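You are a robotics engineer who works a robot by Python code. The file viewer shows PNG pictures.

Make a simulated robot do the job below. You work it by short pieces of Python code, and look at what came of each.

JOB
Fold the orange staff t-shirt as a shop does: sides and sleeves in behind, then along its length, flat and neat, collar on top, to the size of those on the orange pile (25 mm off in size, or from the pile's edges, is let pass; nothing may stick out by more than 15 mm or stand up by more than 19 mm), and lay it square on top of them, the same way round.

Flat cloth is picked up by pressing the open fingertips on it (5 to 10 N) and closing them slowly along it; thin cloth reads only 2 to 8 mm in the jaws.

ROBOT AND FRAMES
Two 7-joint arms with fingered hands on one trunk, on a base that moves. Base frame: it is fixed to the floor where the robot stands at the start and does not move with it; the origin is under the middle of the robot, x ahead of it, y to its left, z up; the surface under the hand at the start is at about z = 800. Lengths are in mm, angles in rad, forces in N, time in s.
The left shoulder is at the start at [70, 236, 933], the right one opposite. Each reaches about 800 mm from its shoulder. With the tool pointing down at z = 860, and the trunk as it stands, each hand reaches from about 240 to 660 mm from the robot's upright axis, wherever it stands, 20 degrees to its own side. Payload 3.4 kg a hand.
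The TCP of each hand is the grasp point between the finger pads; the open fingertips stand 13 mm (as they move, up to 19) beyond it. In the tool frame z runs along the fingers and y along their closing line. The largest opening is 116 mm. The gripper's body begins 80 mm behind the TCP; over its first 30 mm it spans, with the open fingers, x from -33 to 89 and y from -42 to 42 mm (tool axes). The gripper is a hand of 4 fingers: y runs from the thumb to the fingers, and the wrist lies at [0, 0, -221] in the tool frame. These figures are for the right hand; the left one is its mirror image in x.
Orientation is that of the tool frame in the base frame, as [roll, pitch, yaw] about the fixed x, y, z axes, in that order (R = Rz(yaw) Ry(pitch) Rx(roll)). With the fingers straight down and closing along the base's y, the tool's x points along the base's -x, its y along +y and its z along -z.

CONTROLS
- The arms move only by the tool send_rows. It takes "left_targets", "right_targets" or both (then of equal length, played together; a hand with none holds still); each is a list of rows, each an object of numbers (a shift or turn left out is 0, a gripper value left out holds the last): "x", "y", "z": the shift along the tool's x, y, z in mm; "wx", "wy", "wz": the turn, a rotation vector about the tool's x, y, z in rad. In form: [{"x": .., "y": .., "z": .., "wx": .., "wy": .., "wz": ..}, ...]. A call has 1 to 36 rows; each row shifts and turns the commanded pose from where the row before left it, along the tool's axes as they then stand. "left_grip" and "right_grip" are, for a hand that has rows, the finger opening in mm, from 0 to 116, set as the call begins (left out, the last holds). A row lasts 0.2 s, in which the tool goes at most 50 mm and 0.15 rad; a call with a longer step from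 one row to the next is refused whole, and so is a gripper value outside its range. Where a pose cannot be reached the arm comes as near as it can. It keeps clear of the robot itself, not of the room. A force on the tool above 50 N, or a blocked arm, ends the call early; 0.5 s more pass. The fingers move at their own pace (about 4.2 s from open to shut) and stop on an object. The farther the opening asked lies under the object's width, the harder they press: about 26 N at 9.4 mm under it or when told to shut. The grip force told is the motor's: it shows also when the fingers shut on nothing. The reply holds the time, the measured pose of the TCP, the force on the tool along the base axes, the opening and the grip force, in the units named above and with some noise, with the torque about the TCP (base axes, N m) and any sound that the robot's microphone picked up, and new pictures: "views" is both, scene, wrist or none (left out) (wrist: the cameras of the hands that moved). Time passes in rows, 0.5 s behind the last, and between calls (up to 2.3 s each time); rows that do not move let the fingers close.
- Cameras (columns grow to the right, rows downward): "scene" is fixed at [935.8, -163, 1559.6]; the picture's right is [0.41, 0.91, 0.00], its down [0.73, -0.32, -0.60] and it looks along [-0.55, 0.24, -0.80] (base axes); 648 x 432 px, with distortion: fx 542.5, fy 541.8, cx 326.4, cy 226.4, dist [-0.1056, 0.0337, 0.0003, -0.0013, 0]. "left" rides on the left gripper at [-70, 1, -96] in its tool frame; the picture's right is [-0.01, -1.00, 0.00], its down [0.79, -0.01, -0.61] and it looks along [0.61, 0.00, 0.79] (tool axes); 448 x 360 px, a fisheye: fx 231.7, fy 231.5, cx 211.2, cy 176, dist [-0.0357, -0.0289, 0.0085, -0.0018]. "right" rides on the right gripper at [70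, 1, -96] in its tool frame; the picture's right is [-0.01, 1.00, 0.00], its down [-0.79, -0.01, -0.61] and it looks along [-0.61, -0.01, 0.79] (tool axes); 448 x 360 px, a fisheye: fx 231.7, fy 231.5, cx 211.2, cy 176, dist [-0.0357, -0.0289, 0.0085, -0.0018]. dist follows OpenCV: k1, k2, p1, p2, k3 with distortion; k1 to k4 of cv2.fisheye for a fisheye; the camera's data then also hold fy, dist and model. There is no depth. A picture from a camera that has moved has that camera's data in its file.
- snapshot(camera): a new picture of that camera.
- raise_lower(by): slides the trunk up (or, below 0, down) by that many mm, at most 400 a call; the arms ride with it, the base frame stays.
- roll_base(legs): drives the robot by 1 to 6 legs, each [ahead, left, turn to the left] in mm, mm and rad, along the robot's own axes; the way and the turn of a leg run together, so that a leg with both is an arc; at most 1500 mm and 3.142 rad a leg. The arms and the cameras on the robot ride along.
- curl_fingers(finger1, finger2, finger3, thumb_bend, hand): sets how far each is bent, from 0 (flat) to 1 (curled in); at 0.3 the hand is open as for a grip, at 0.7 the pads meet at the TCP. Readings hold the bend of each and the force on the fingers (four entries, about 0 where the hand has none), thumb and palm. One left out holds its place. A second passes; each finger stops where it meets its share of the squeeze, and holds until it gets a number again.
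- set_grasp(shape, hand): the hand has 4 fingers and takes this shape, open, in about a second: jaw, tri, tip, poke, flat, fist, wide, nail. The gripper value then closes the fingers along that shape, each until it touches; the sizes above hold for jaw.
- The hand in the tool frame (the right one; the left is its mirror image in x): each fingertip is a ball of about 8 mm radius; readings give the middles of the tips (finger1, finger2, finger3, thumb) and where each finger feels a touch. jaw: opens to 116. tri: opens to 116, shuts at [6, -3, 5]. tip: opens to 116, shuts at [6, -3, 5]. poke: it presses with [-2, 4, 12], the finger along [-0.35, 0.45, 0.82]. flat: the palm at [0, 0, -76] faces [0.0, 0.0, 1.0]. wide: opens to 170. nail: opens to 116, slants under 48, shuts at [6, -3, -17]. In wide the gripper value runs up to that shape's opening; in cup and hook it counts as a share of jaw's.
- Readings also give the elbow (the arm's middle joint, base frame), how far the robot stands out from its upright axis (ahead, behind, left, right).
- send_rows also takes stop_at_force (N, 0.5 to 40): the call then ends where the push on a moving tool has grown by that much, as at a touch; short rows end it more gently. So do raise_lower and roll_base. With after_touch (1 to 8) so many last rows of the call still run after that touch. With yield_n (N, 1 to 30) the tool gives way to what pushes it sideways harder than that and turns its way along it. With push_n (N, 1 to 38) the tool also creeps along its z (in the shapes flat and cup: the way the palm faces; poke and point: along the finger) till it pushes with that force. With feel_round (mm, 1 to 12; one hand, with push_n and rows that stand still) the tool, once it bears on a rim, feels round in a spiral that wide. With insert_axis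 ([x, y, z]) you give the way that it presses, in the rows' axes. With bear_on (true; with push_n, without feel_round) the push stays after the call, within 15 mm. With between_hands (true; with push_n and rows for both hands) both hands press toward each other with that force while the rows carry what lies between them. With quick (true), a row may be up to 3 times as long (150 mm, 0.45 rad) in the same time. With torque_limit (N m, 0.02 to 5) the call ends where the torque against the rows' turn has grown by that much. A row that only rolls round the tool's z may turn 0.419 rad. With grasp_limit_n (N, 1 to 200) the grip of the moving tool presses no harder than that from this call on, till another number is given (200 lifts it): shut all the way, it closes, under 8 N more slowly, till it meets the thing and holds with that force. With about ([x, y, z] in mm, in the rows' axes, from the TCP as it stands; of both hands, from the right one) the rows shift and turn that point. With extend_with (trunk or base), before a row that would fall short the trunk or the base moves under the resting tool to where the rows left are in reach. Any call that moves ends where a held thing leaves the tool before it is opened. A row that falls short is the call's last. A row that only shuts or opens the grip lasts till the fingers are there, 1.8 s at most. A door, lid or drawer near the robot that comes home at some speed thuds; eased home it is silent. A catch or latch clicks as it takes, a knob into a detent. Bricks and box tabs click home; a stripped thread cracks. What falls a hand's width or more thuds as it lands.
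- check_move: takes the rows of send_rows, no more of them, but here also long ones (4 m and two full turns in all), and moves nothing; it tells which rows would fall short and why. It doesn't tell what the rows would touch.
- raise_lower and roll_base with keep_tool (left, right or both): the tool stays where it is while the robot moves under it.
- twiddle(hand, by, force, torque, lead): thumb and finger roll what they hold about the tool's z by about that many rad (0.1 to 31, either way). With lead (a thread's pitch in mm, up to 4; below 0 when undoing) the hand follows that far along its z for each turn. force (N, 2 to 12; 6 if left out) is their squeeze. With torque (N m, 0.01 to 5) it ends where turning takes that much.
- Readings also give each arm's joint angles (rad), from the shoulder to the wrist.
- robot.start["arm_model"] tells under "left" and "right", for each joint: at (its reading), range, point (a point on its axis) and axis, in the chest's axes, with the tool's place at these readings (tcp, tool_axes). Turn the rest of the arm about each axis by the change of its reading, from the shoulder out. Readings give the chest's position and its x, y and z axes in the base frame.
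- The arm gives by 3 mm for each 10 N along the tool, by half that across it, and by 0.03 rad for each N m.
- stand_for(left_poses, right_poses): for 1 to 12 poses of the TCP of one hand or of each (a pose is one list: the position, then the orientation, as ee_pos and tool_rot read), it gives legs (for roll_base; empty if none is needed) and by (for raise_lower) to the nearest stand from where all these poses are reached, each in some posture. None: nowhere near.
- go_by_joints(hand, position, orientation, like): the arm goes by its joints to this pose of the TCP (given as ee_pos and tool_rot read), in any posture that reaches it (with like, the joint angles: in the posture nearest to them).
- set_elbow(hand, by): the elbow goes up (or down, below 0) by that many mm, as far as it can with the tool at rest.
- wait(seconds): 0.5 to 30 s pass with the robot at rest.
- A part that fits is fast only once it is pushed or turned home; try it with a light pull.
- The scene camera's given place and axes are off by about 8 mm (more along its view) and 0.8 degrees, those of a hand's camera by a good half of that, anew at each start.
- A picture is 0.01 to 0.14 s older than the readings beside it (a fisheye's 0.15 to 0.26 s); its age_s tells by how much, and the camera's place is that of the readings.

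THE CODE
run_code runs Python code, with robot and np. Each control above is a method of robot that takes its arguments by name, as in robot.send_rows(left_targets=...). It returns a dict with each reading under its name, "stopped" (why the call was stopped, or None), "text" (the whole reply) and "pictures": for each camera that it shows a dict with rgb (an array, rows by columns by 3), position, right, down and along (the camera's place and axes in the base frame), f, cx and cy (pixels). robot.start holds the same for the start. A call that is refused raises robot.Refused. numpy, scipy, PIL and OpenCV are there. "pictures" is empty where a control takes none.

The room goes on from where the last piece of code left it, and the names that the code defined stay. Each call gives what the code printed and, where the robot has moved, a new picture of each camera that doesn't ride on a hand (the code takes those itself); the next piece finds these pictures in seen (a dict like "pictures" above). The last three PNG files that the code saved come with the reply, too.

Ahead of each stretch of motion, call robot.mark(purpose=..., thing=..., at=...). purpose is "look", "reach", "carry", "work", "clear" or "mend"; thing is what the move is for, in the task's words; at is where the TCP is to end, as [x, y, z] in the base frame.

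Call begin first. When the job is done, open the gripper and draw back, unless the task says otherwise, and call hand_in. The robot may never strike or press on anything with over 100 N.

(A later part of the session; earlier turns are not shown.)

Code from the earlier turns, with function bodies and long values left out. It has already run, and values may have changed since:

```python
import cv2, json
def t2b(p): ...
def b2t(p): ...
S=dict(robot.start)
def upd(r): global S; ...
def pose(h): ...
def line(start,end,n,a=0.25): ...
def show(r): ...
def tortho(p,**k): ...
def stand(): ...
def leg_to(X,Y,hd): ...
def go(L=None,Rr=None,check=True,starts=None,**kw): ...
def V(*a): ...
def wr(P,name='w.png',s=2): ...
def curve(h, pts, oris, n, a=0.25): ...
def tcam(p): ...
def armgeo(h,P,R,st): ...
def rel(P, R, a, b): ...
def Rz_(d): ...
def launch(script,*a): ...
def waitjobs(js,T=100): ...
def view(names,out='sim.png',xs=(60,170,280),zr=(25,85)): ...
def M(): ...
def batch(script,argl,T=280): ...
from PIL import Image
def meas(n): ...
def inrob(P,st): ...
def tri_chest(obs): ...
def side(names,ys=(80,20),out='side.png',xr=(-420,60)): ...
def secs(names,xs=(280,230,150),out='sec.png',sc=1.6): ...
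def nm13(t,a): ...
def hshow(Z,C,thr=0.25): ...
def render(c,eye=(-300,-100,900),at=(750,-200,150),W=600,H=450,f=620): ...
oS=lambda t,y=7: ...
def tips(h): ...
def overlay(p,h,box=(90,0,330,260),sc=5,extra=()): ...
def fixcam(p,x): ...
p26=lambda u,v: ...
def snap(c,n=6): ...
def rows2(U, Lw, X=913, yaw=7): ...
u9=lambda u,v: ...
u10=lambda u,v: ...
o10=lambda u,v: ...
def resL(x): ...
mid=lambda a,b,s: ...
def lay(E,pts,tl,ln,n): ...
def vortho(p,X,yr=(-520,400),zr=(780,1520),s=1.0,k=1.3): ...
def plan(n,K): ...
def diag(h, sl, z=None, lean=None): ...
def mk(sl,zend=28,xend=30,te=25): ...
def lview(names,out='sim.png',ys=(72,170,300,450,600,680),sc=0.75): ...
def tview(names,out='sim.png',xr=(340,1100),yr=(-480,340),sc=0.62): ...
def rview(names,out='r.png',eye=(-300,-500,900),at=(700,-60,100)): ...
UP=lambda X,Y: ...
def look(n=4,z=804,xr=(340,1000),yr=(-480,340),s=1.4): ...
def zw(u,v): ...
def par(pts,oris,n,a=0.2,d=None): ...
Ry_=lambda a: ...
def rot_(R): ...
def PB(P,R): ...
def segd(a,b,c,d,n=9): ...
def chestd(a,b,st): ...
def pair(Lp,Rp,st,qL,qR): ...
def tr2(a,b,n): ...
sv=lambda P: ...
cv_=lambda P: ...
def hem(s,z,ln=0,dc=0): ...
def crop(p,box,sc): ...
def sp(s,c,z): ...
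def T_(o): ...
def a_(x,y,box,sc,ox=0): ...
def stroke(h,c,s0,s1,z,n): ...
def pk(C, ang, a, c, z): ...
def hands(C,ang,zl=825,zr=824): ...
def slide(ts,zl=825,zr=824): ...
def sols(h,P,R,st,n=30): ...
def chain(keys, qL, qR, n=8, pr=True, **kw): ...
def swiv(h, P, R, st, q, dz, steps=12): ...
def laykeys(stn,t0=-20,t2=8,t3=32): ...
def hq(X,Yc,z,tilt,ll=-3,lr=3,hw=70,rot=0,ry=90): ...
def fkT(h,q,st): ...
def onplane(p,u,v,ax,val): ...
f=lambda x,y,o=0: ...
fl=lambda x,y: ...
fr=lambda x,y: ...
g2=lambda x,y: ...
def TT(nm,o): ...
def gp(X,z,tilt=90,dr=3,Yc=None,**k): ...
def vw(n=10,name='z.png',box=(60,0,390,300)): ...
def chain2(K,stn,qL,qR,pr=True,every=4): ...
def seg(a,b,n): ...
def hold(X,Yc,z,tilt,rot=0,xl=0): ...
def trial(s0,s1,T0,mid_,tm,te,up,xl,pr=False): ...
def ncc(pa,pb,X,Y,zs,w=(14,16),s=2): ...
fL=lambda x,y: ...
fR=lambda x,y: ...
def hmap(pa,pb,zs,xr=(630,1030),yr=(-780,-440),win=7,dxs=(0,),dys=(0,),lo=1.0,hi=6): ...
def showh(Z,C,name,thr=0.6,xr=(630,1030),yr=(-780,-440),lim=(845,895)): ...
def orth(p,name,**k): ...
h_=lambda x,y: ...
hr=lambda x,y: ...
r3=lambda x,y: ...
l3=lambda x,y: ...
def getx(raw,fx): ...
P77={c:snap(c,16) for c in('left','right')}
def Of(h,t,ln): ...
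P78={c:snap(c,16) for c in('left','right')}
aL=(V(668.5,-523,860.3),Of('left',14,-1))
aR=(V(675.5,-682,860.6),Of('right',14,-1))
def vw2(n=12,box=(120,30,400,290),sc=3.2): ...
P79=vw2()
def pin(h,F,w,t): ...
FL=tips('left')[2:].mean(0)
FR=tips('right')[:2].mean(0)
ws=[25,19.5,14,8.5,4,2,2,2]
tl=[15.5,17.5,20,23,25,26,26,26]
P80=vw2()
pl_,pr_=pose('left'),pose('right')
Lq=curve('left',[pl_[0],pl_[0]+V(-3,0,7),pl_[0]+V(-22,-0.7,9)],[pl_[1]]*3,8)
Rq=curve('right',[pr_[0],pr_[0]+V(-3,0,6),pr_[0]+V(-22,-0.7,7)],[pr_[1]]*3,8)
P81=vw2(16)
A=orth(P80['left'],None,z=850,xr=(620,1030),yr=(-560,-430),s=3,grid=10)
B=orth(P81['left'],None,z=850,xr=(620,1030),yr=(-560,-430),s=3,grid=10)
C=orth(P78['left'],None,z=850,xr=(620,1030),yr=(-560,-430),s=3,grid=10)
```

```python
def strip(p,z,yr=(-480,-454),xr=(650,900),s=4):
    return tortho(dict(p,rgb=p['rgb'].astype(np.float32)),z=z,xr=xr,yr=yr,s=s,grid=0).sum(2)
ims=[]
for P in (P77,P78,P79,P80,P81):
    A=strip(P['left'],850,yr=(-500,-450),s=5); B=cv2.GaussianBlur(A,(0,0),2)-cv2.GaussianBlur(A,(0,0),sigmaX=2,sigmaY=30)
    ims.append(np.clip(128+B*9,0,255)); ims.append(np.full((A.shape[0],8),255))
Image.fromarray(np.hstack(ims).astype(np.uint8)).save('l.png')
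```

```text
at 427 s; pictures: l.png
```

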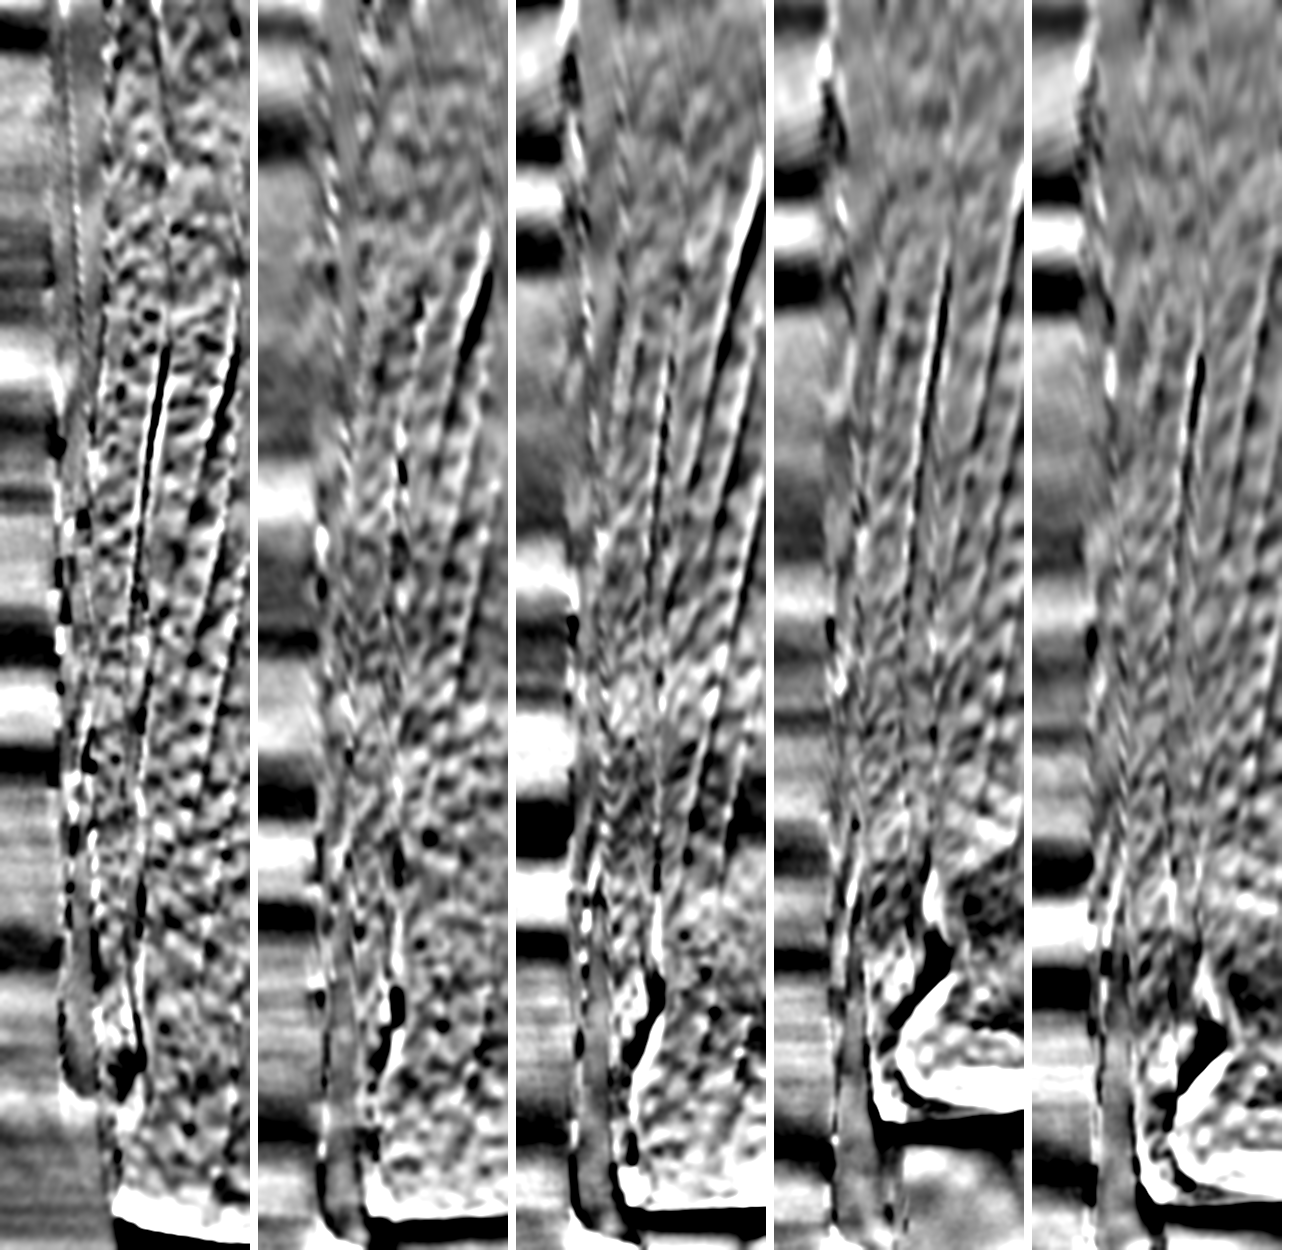

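```python
def hpx(p,z,xr,yr,s=3):
    A=tortho(dict(p,rgb=p['rgb'].astype(np.float32)),z=z,xr=xr,yr=yr,s=s,grid=0).sum(2)
    return cv2.GaussianBlur(A,(0,0),1.2)-cv2.GaussianBlur(A,(0,0),sigmaX=1.2,sigmaY=9)
def track(pa,pb,xr,yr,z=850,sx=35,sy=4,s=3):
    A=hpx(pa,z,xr,yr,s); B=hpx(pb,z,(xr[0]-sx,xr[1]+sx),(yr[0]-sy,yr[1]+sy),s)
    m=cv2.matchTemplate(B,A,cv2.TM_CCOEFF_NORMED); out=[]
    for k in range(2):
        i,j=np.unravel_index(m.argmax(),m.shape); out.append((round(float(m[i,j]),2),round(sx-i/s,1),round(sy-j/s,1))); m[max(0,i-6):i+7]=-1
    return out
for nm,a,b,yr in[('77-78',P77,P78,(-466,-461)),('78-79',P78,P79,(-466,-461)),('79-80',P79,P80,(-466,-461)),('80-81',P80,P81,(-466,-461)),('77-81',P77,P81,(-466,-461)),('78-81',P78,P81,(-466,-461))]:
    print(nm,track(a['left'],b['left'],(705,765),yr),track(a['left'],b['left'],(745,805),yr))
print('top',[track(a['left'],b['left'],(730,790),(-484,-474),z=860,sy=8) for a,b in[(P78,P79),(P79,P80),(P80,P81)]])
```

```text
77-78 [(0.36, np.float64(-34.3), np.float64(4.0)), (0.31, np.float64(28.7), np.float64(1.0))] [(0.33, np.float64(19.7), np.float64(-0.3)), (0.27, np.float64(34.0), np.float64(-1.0))]
78-79 [(0.33, np.float64(-12.7), np.float64(-2.3)), (0.31, np.float64(16.3), np.float64(-2.0))] [(0.38, np.float64(-8.3), np.float64(1.7)), (0.31, np.float64(23.3), np.float64(-3.0))]
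79-80 [(0.43, np.float64(-4.7), np.float64(0.0)), (0.31, np.float64(-31.0), np.float64(2.0))] [(0.43, np.float64(-0.7), np.float64(0.3)), (0.32, np.float64(-18.0), np.float64(1.3))]
80-81 [(0.38, np.float64(14.3), np.float64(0.3)), (0.37, np.float64(1.7), np.float64(-1.0))] [(0.55, np.float64(-1.0), np.float64(-0.7)), (0.42, np.float64(-3.3), np.float64(0.0))]
77-81 [(0.35, np.float64(-25.3), np.float64(-0.3)), (0.3, np.float64(18.0), np.float64(2.3))] [(0.32, np.float64(20.7), np.float64(-0.3)), (0.22, np.float64(32.0), np.float64(-2.0))]
78-81 [(0.39, np.float64(-7.7), np.float64(-1.0)), (0.32, np.float64(8.3), np.float64(-1.3))] [(0.46, np.float64(35.0), np.float64(-3.0)), (0.35, np.float64(-1.0), np.float64(-1.0))]
top [[(0.31, np.float64(23.0), np.float64(-0.7)), (0.29, np.float64(2.3), np.float64(-0.7))], [(0.28, np.float64(-30.0), np.float64(-6.0)), (0.25, np.float64(2.7), np.float64(-4.3))], [(0.35, np.float64(-18.3), np.float64(-0.3)), (0.21, np.float64(5.0), np.float64(-4.3))]]
at 427 s; pictures: none, as the robot has not moved
```

```python
ims=[]
for P in (P77,P78,P79,P80,P81):
    im=orth(P['left'],None,z=851,xr=(900,1050),yr=(-540,-445),s=4,grid=10); ims.append(im)
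    print(tcam(P['left'])['position'].round())
Image.fromarray(np.hstack(ims)).save('l.png')
ims=[]
for P in (P77,P78,P79,P80,P81):
    ims.append(orth(P['right'],None,z=858,xr=(900,1050),yr=(-760,-640),s=3,grid=10))
Image.fromarray(np.hstack(ims)).save('r.png')
```

```text
[ 764. -453.  985.]
[ 634. -452. 1014.]
[ 642. -452.  960.]
[ 636. -453.  952.]
[ 615. -454.  961.]
at 427 s; pictures: l.png, r.png
```

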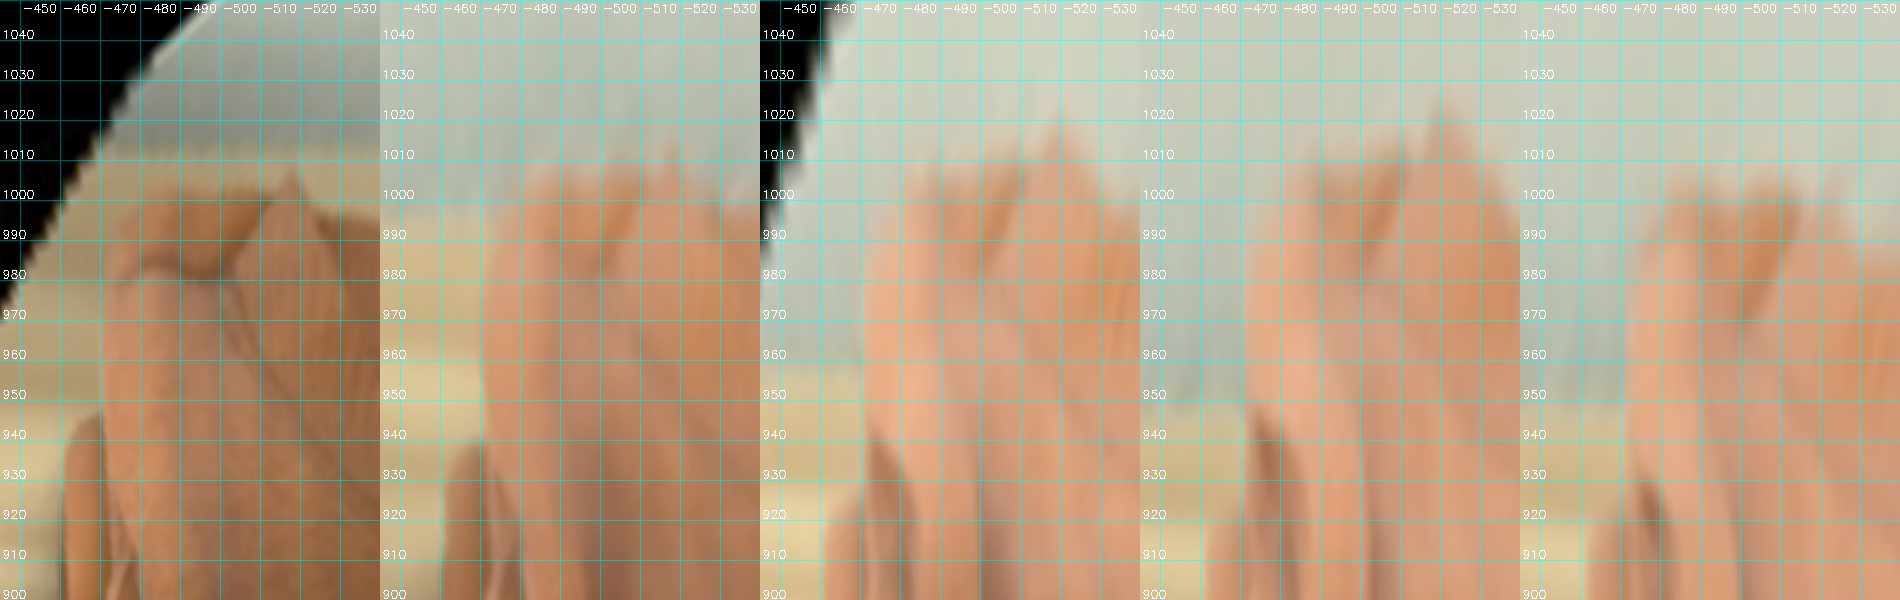

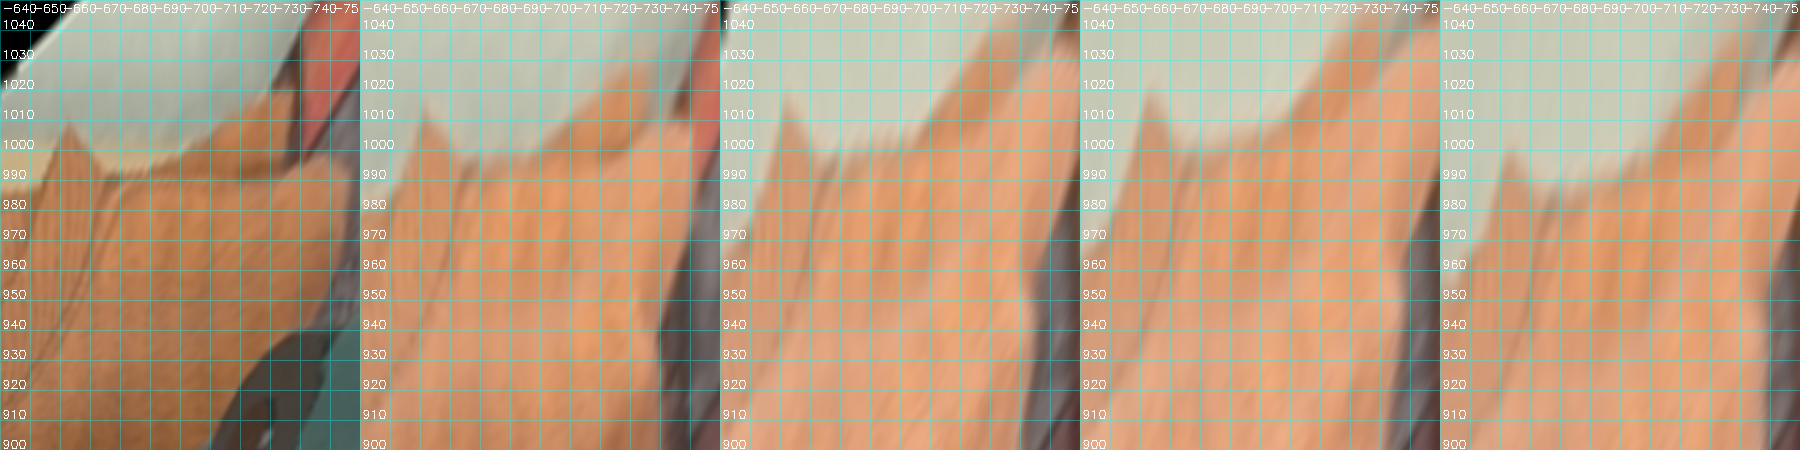

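```python
pl_,pr_=pose('left'),pose('right')
robot.mark(purpose='mend',thing='orange staff t-shirt',at=t2b(pr_[0]+V(-14,0,0)).tolist())
r=go(line(pl_,(pl_[0]+V(-14,-0.4,0),pl_[1]),5),line(pr_,(pr_[0]+V(-14,-0.4,0),pr_[1]),5))
P82=vw2(16)
Image.fromarray(np.hstack([orth(P['left'],None,z=851,xr=(900,1050),yr=(-540,-445),s=4,grid=10) for P in(P80,P81,P82)])).save('l.png')
Image.fromarray(np.hstack([orth(P['right'],None,z=862,xr=(900,1050),yr=(-760,-620),s=3.5,grid=10) for P in(P80,P81,P82)])).save('r.png')
```

```text
stopped: None t 428.4
left T [ 647.8 -525.1  869.7] z_t [ 0.43 -0.01 -0.9 ] y_t [-0.9  -0.03 -0.43] F [ 0.7 -1.1 -0.5] w 0.0 gf 26.2 elb [ 607. -233. 1154.] q [1.447, -0.077, -1.827, 1.236, 1.096, -1.442, -1.154]
right T [ 654.5 -681.6  868.3] z_t [ 0.44  0.   -0.9 ] y_t [0.9  0.04 0.44] F [ 0.5 -0.3  0. ] w 0.0 gf 25.9 elb [ 280. -710. 1199.] q [1.656, 0.682, -2.091, 1.475, 1.539, -0.672, 0.274]
base T [ 221.3 -220.9] -30.4 chest z 1194.0 out [650.0, 260.0, 290.0, 470.0]
at 428 s; pictures: scene, z.png, l.png, r.png
```

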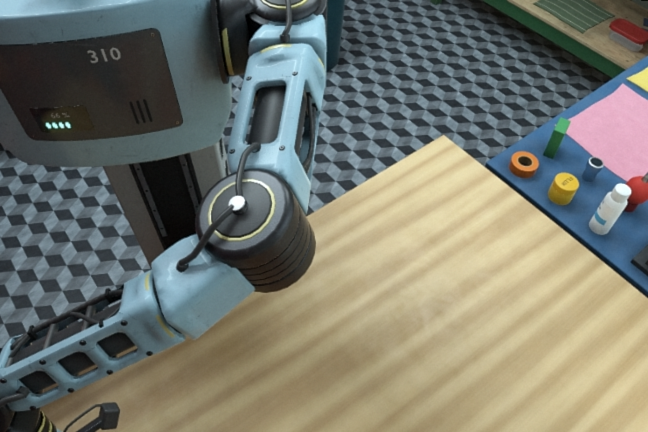

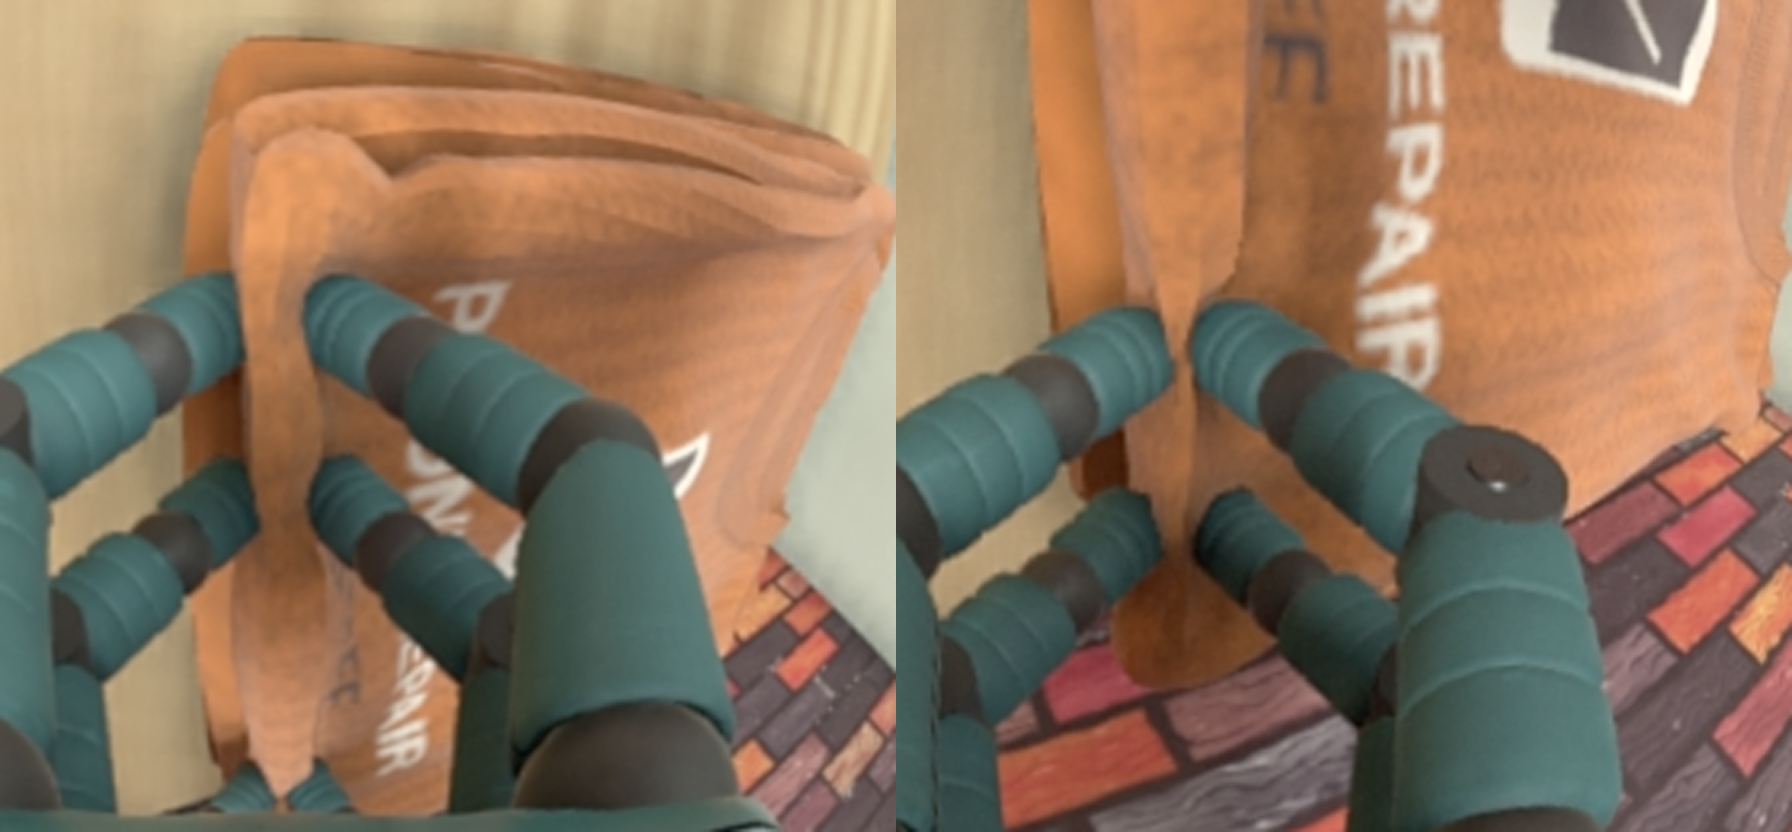

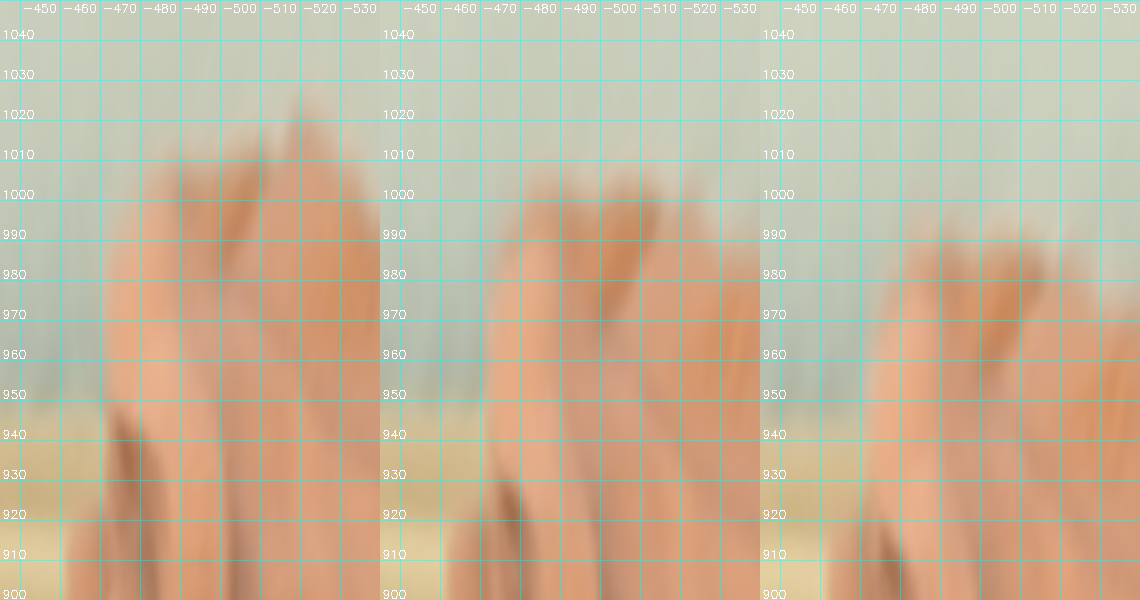

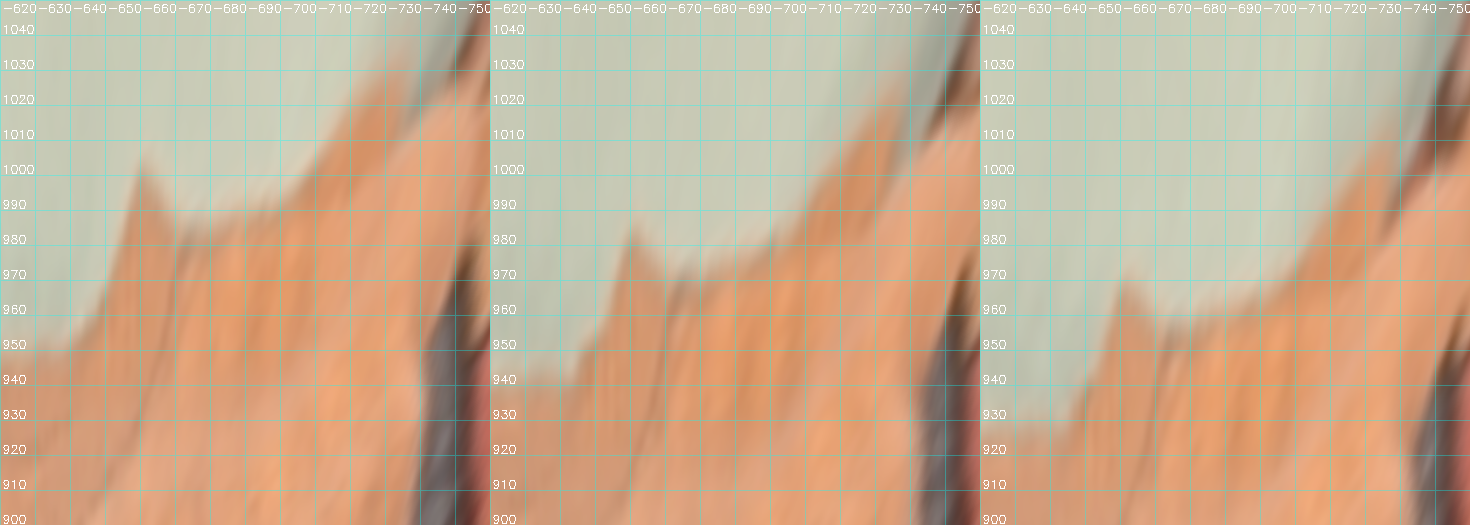

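```python
st=stand(); qL=np.array(S['left_joint angles']); qR=np.array(S['right_joint angles'])
for s2,t in [((374,-250,-25),26),((378,-255,-24),26),((378,-255,-24),30),((382,-262,-23),24)]:
    s2=(*s2,st[3]); eL=(V(893,-516,900),Of('left',t,-2)); eR=(V(899,-682,900),Of('right',t,-2))
    u1,u2=rel(*eL,s2,st),rel(*eR,s2,st)
    o=pair(line(pose('left'),u1,6),line(pose('right'),u2,6),st,qL,qR); print(s2,t,u1[0].round(),u2[0].round(),o[2:],'column',round(s2[0]-60*np.cos(np.radians(s2[2]))-108*np.sin(np.radians(s2[2]))))
    o=pair([eL,(eL[0]+V(0,0,-38),eL[1]),(eL[0]+V(46,1,-38),eL[1])],[eR,(eR[0]+V(0,0,-38),eR[1]),(eR[0]+V(46,1,-38),eR[1])],s2,o[0],o[1]); print('    ',[np.round(x,2) for x in o],'worst elbow',np.round(armgeo('right',*eR,s2)))
```

```text
(374, -250, -25, 1194.0) 26 [ 713. -535.  900.] [ 703. -701.  900.] (0, 0, 157, 102, array([ 619., -224., 1167.]), array([ 320., -689., 1202.])) column 365
     [array([ 1.4 , -0.1 , -1.81,  0.82,  1.13, -1.22, -1.59]), array([ 1.48,  0.3 , -1.96,  0.79,  1.76, -0.77,  0.03]), np.int64(0), np.int64(0), np.int64(166), np.int64(100), array([ 757., -230., 1143.]), array([ 560., -658., 1159.])] worst elbow [ 505. -713.]
(378, -255, -24, 1194.0) 26 [ 704. -538.  900.] [ 691. -704.  900.] (0, 0, 157, 102, array([ 618., -226., 1167.]), array([ 310., -696., 1206.])) column 367
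     [array([ 1.4 , -0.11, -1.82,  0.84,  1.13, -1.22, -1.58]), array([ 1.5 ,  0.36, -1.99,  0.89,  1.73, -0.75,  0.11]), np.int64(0), np.int64(0), np.int64(166), np.int64(100), array([ 760., -229., 1144.]), array([ 562., -673., 1166.])] worst elbow [ 495. -724.]
(378, -255, -24, 1194.0) 30 [ 704. -538.  900.] [ 691. -704.  900.] (0, 0, 157, 102, array([ 617., -228., 1169.]), array([ 299., -702., 1206.])) column 367
     [array([ 1.41, -0.1 , -1.86,  0.9 ,  1.07, -1.22, -1.5 ]), array([ 1.52,  0.41, -2.01,  0.99,  1.66, -0.65,  0.18]), np.int64(0), np.int64(0), np.int64(166), np.int64(100), array([ 760., -228., 1145.]), array([ 552., -685., 1168.])] worst elbow [ 484. -731.]
(382, -262, -23, 1194.0) 24 [ 695. -539.  900.] [ 680. -704.  900.] (0, 0, 157, 102, array([ 619., -225., 1167.]), array([ 306., -698., 1210.])) column 369
     [array([ 1.4 , -0.1 , -1.8 ,  0.85,  1.15, -1.23, -1.61]), array([ 1.52,  0.38, -2.  ,  0.94,  1.72, -0.78,  0.14]), np.int64(0), np.int64(0), np.int64(166), np.int64(100), array([ 763., -229., 1144.]), array([ 569., -682., 1171.])] worst elbow [ 491. -732.]
at 428 s; pictures: none, as the robot has not moved
```

```python
s2=(372,-246,-25.5,st[3]); TT_=24
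eL=(V(895,-516,925),Of('left',TT_,-2)); eR=(V(901,-682,925),Of('right',TT_,-2))
u1,u2=rel(*eL,s2,st),rel(*eR,s2,st); pl_,pr_=pose('left'),pose('right')
robot.mark(purpose='mend',thing='orange staff t-shirt',at=t2b(eR[0]+V(0,0,-63)).tolist())
Lq=[(pl_[0]+V(-3,0,1),pl_[1]),(pl_[0]+V(-6,0,3),pl_[1])]; Rq=[(pr_[0]+V(-3,0,1),pr_[1]),(pr_[0]+V(-5,0,3),pr_[1])]
Lq+=par([Lq[-1][0],pl_[0]+V(0,0,42),u1[0]],[pl_[1],pl_[1],u1[1]],9); Rq+=par([Rq[-1][0],pr_[0]+V(0,0,42),u2[0]],[pr_[1],pr_[1],u2[1]],9)
r=go(Lq,Rq,left_grip=44,right_grip=44)
P83={c:snap(c,14) for c in('left','right')}; wr(P83,'w.png',2)
print('elbow after drive',rel(b2t(S['right_elbow']),np.eye(3),stand(),s2)[0].round())
```

```text
stopped: None t 431.2
left T [ 718.7 -534.8  924.8] z_t [ 0.41 -0.05 -0.91] y_t [-0.91  0.05 -0.41] F [-0.6 -0.7  0. ] w 45.3 gf 0.1 elb [ 621. -219. 1176.] q [1.52, -0.002, -1.723, 1.115, 1.159, -1.405, -1.473]
right T [ 711.2 -701.1  925.4] z_t [ 0.4  -0.05 -0.91] y_t [ 0.91 -0.05  0.41] F [-1.1 -0.9 -0.4] w 45.0 gf 0.0 elb [ 325. -682. 1211.] q [1.681, 0.496, -1.988, 1.166, 1.696, -0.867, 0.194]
base T [ 221.3 -220.9] -30.4 chest z 1194.1 out [720.0, 260.0, 290.0, 420.0]
elbow after drive [ 515. -697. 1211.]
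at 431 s; pictures: scene, w.png
```

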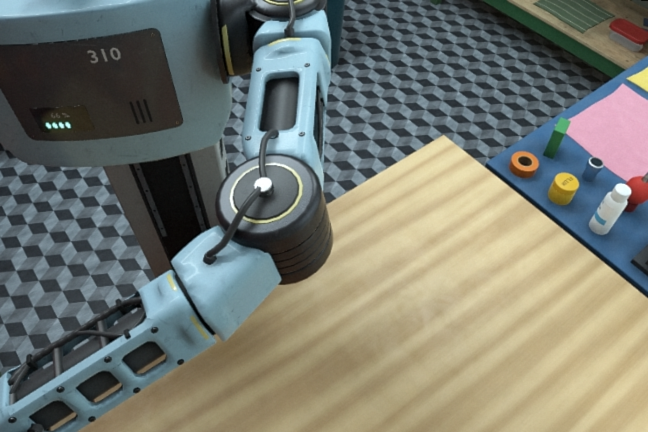

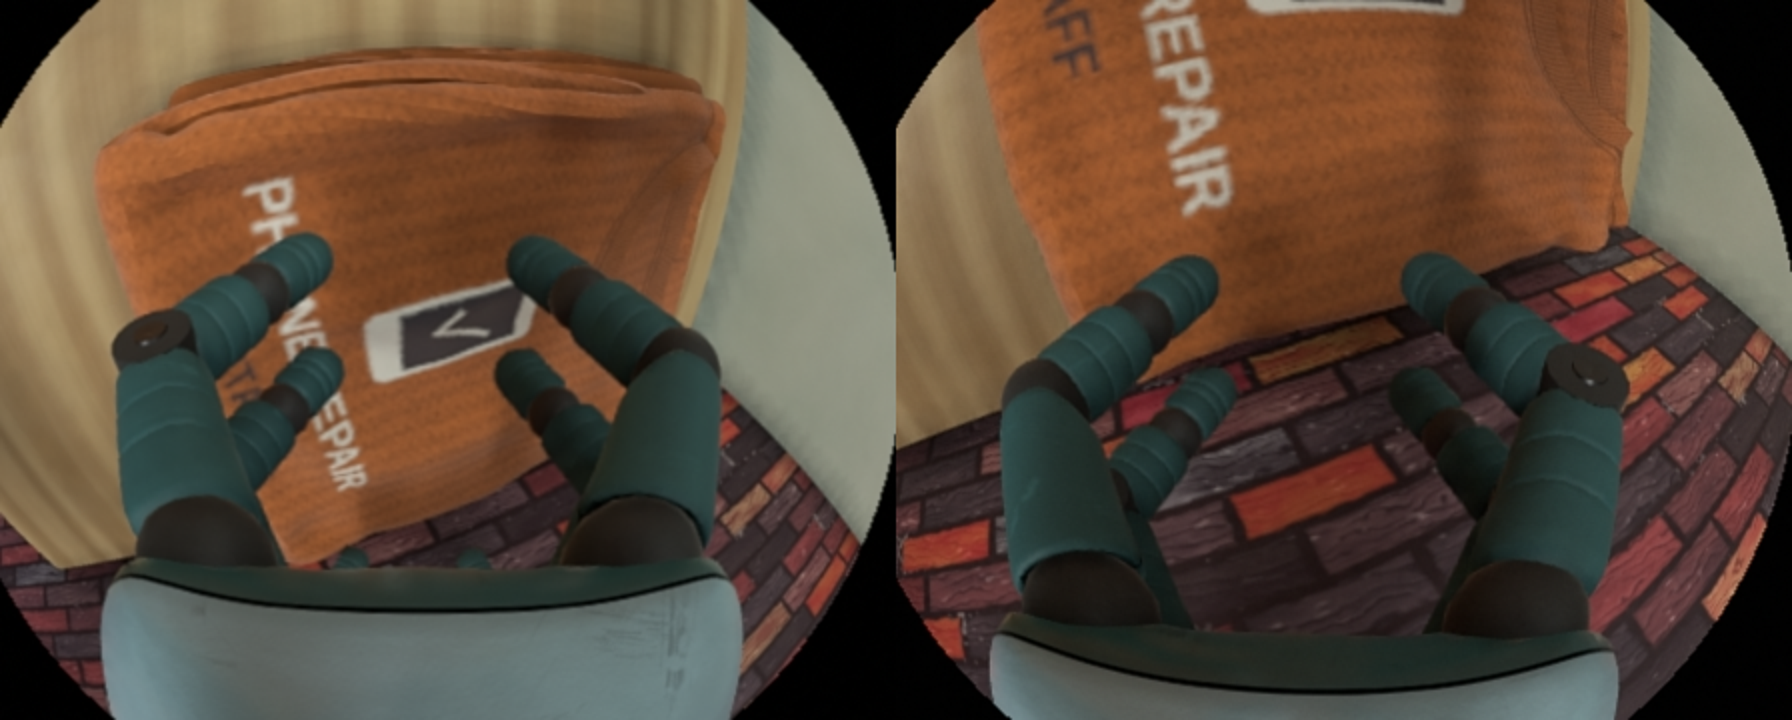

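```python
A=orth(P83['left'],None,z=852,xr=(600,800),yr=(-620,-430),s=3.5,grid=10); B=orth(P83['right'],None,z=852,xr=(600,800),yr=(-780,-590),s=3.5,grid=10)
Image.fromarray(np.hstack([A,B])).save('l.png'); print(tcam(P83['left'])['position'].round(),tcam(P83['right'])['position'].round())
r=upd(robot.roll_base(legs=[leg_to(*s2[:3])])); show(r)
P84={c:snap(c,14) for c in('left','right')}; wr(P84,'w.png',2)
A=orth(P84['left'],None,z=855,xr=(840,1030),yr=(-630,-440),s=4,grid=10); B=orth(P84['right'],None,z=858,xr=(840,1030),yr=(-780,-590),s=4,grid=10)
Image.fromarray(np.hstack([A,B])).save('z.png'); print(tcam(P84['left'])['position'].round(),tcam(P84['right'])['position'].round())
```

```text
[ 681. -460. 1017.] [ 678. -622. 1015.]
stopped: None t 433.2
left T [ 896.5 -517.   923.7] z_t [ 0.41 -0.02 -0.91] y_t [-0.91 -0.03 -0.41] F [-0.5 -1.  -0.6] w 45.3 gf 0.1 elb [ 771. -211. 1176.] q [1.518, -0.002, -1.724, 1.115, 1.157, -1.403, -1.475]
right T [ 903.3 -683.2  924.4] z_t [ 0.41 -0.02 -0.91] y_t [0.91 0.04 0.41] F [-0.7 -0.3 -0.4] w 45.0 gf 0.1 elb [ 515. -698. 1210.] q [1.681, 0.494, -1.988, 1.166, 1.696, -0.867, 0.194]
base T [ 374.3 -244.7] -25.7 chest z 1194.0 out [720.0, 260.0, 290.0, 420.0]
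[ 852. -446. 1016.] [ 864. -607. 1014.]
at 433 s; pictures: scene, l.png, w.png, z.png
```

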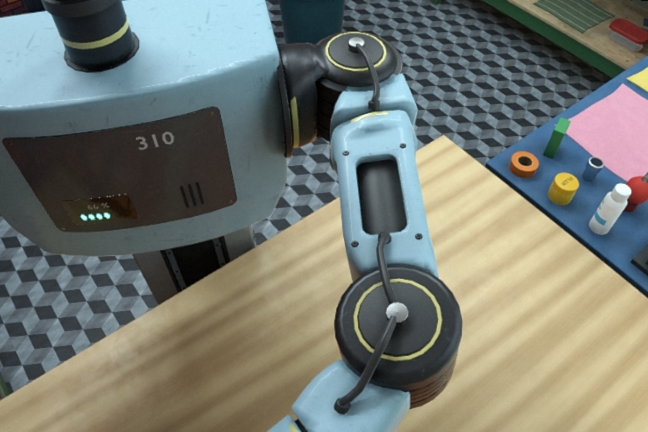

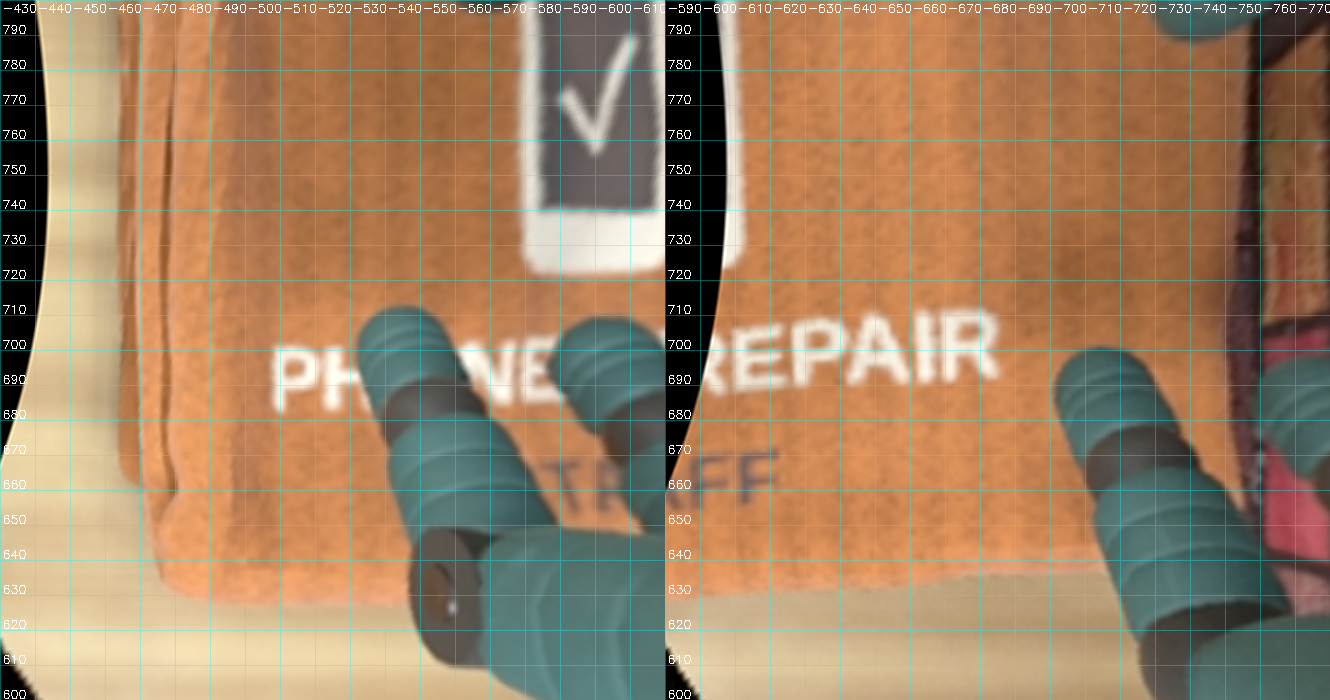

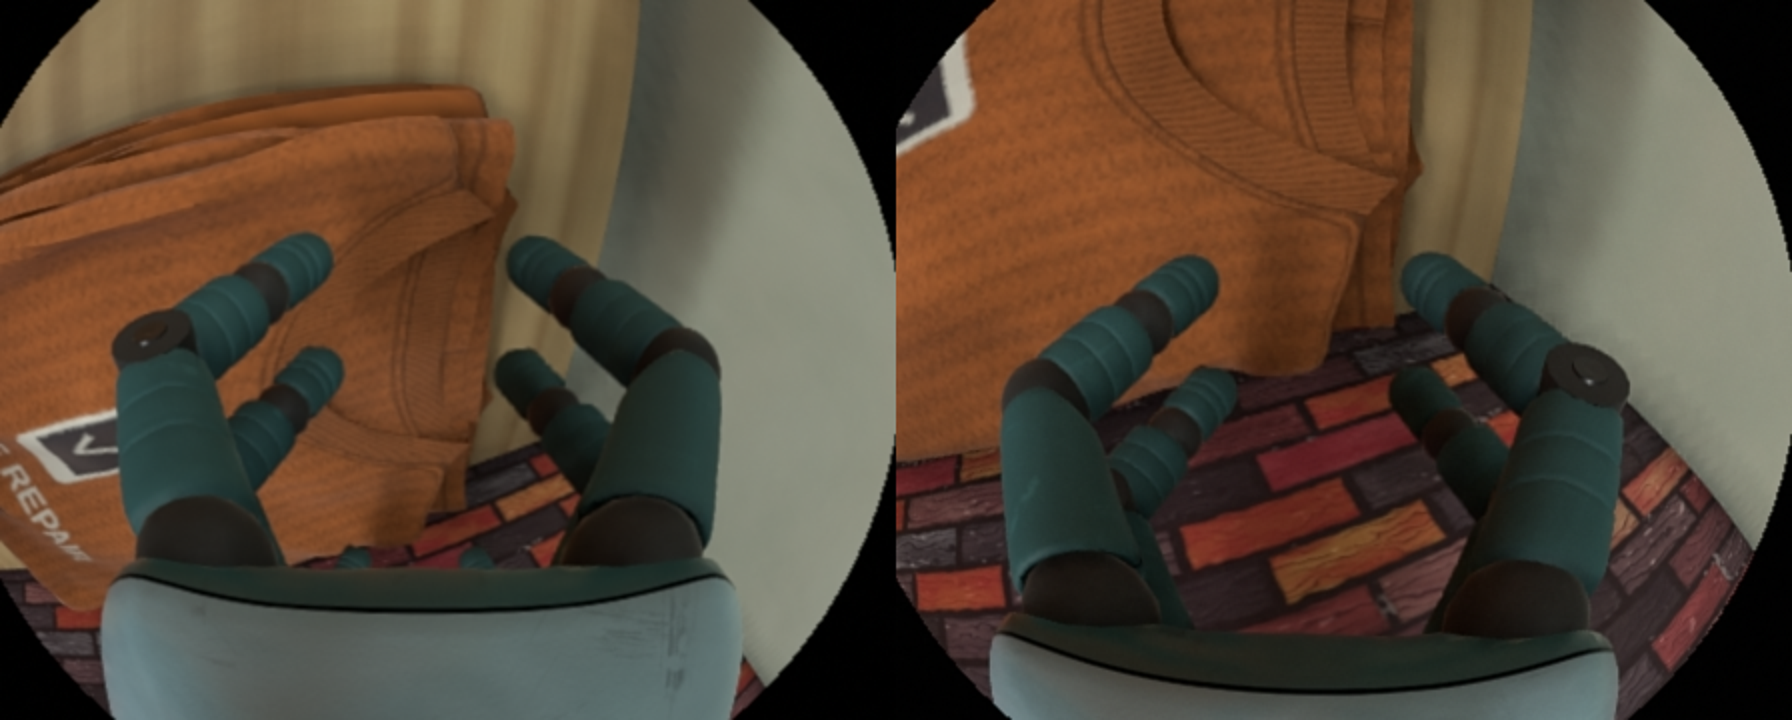

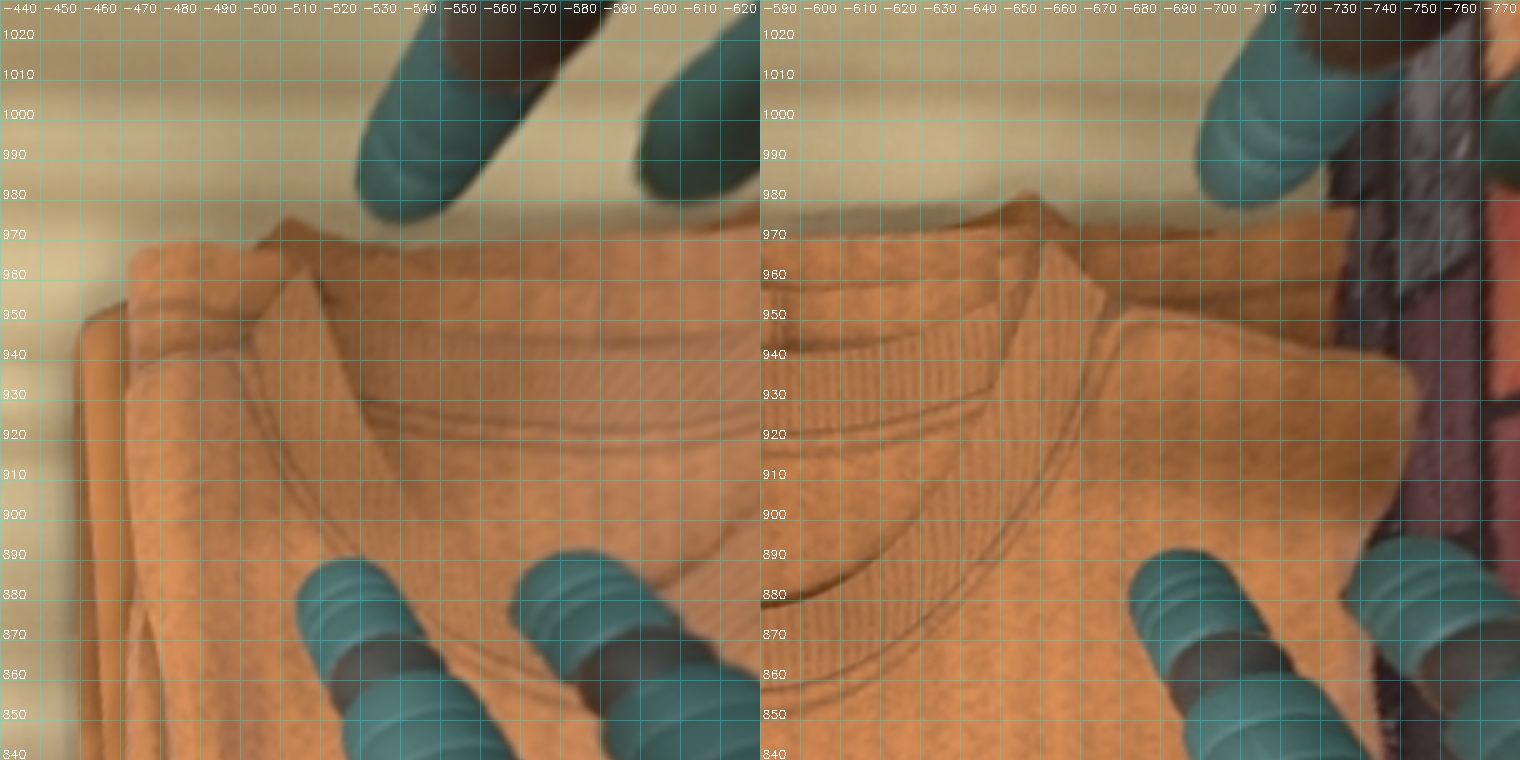

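```python
P=vw2()
orth(P['left'],'a.png',z=862,xr=(600,1040),yr=(-800,-420),s=2,grid=50)
orth(P['right'],'b.png',z=862,xr=(600,1040),yr=(-800,-420),s=2,grid=50)
show(S)
for h in('left','right'): print(h,tips(h).round(1))
```

```text
stopped: None t 433.2
left T [ 896.5 -517.   923.7] z_t [ 0.41 -0.02 -0.91] y_t [-0.91 -0.03 -0.41] F [-0.5 -1.  -0.6] w 45.3 gf 0.1 elb [ 771. -211. 1176.] q [1.518, -0.002, -1.724, 1.115, 1.157, -1.403, -1.475]
right T [ 903.3 -683.2  924.4] z_t [ 0.41 -0.02 -0.91] y_t [0.91 0.04 0.41] F [-0.7 -0.3 -0.4] w 45.0 gf 0.1 elb [ 515. -698. 1210.] q [1.681, 0.494, -1.988, 1.166, 1.696, -0.867, 0.194]
base T [ 374.3 -244.7] -25.7 chest z 1194.0 out [720.0, 260.0, 290.0, 420.0]
left [[ 870.4 -498.9  906.4]
 [ 871.1 -536.9  908.2]
 [ 926.6 -534.7  933.2]
 [ 925.5 -497.7  932. ]]
right [[ 932.1 -663.5  931.4]
 [ 933.3 -701.5  933.7]
 [ 878.1 -703.3  908.8]
 [ 876.  -666.2  908.8]]
at 433 s; pictures: z.png, a.png, b.png
```

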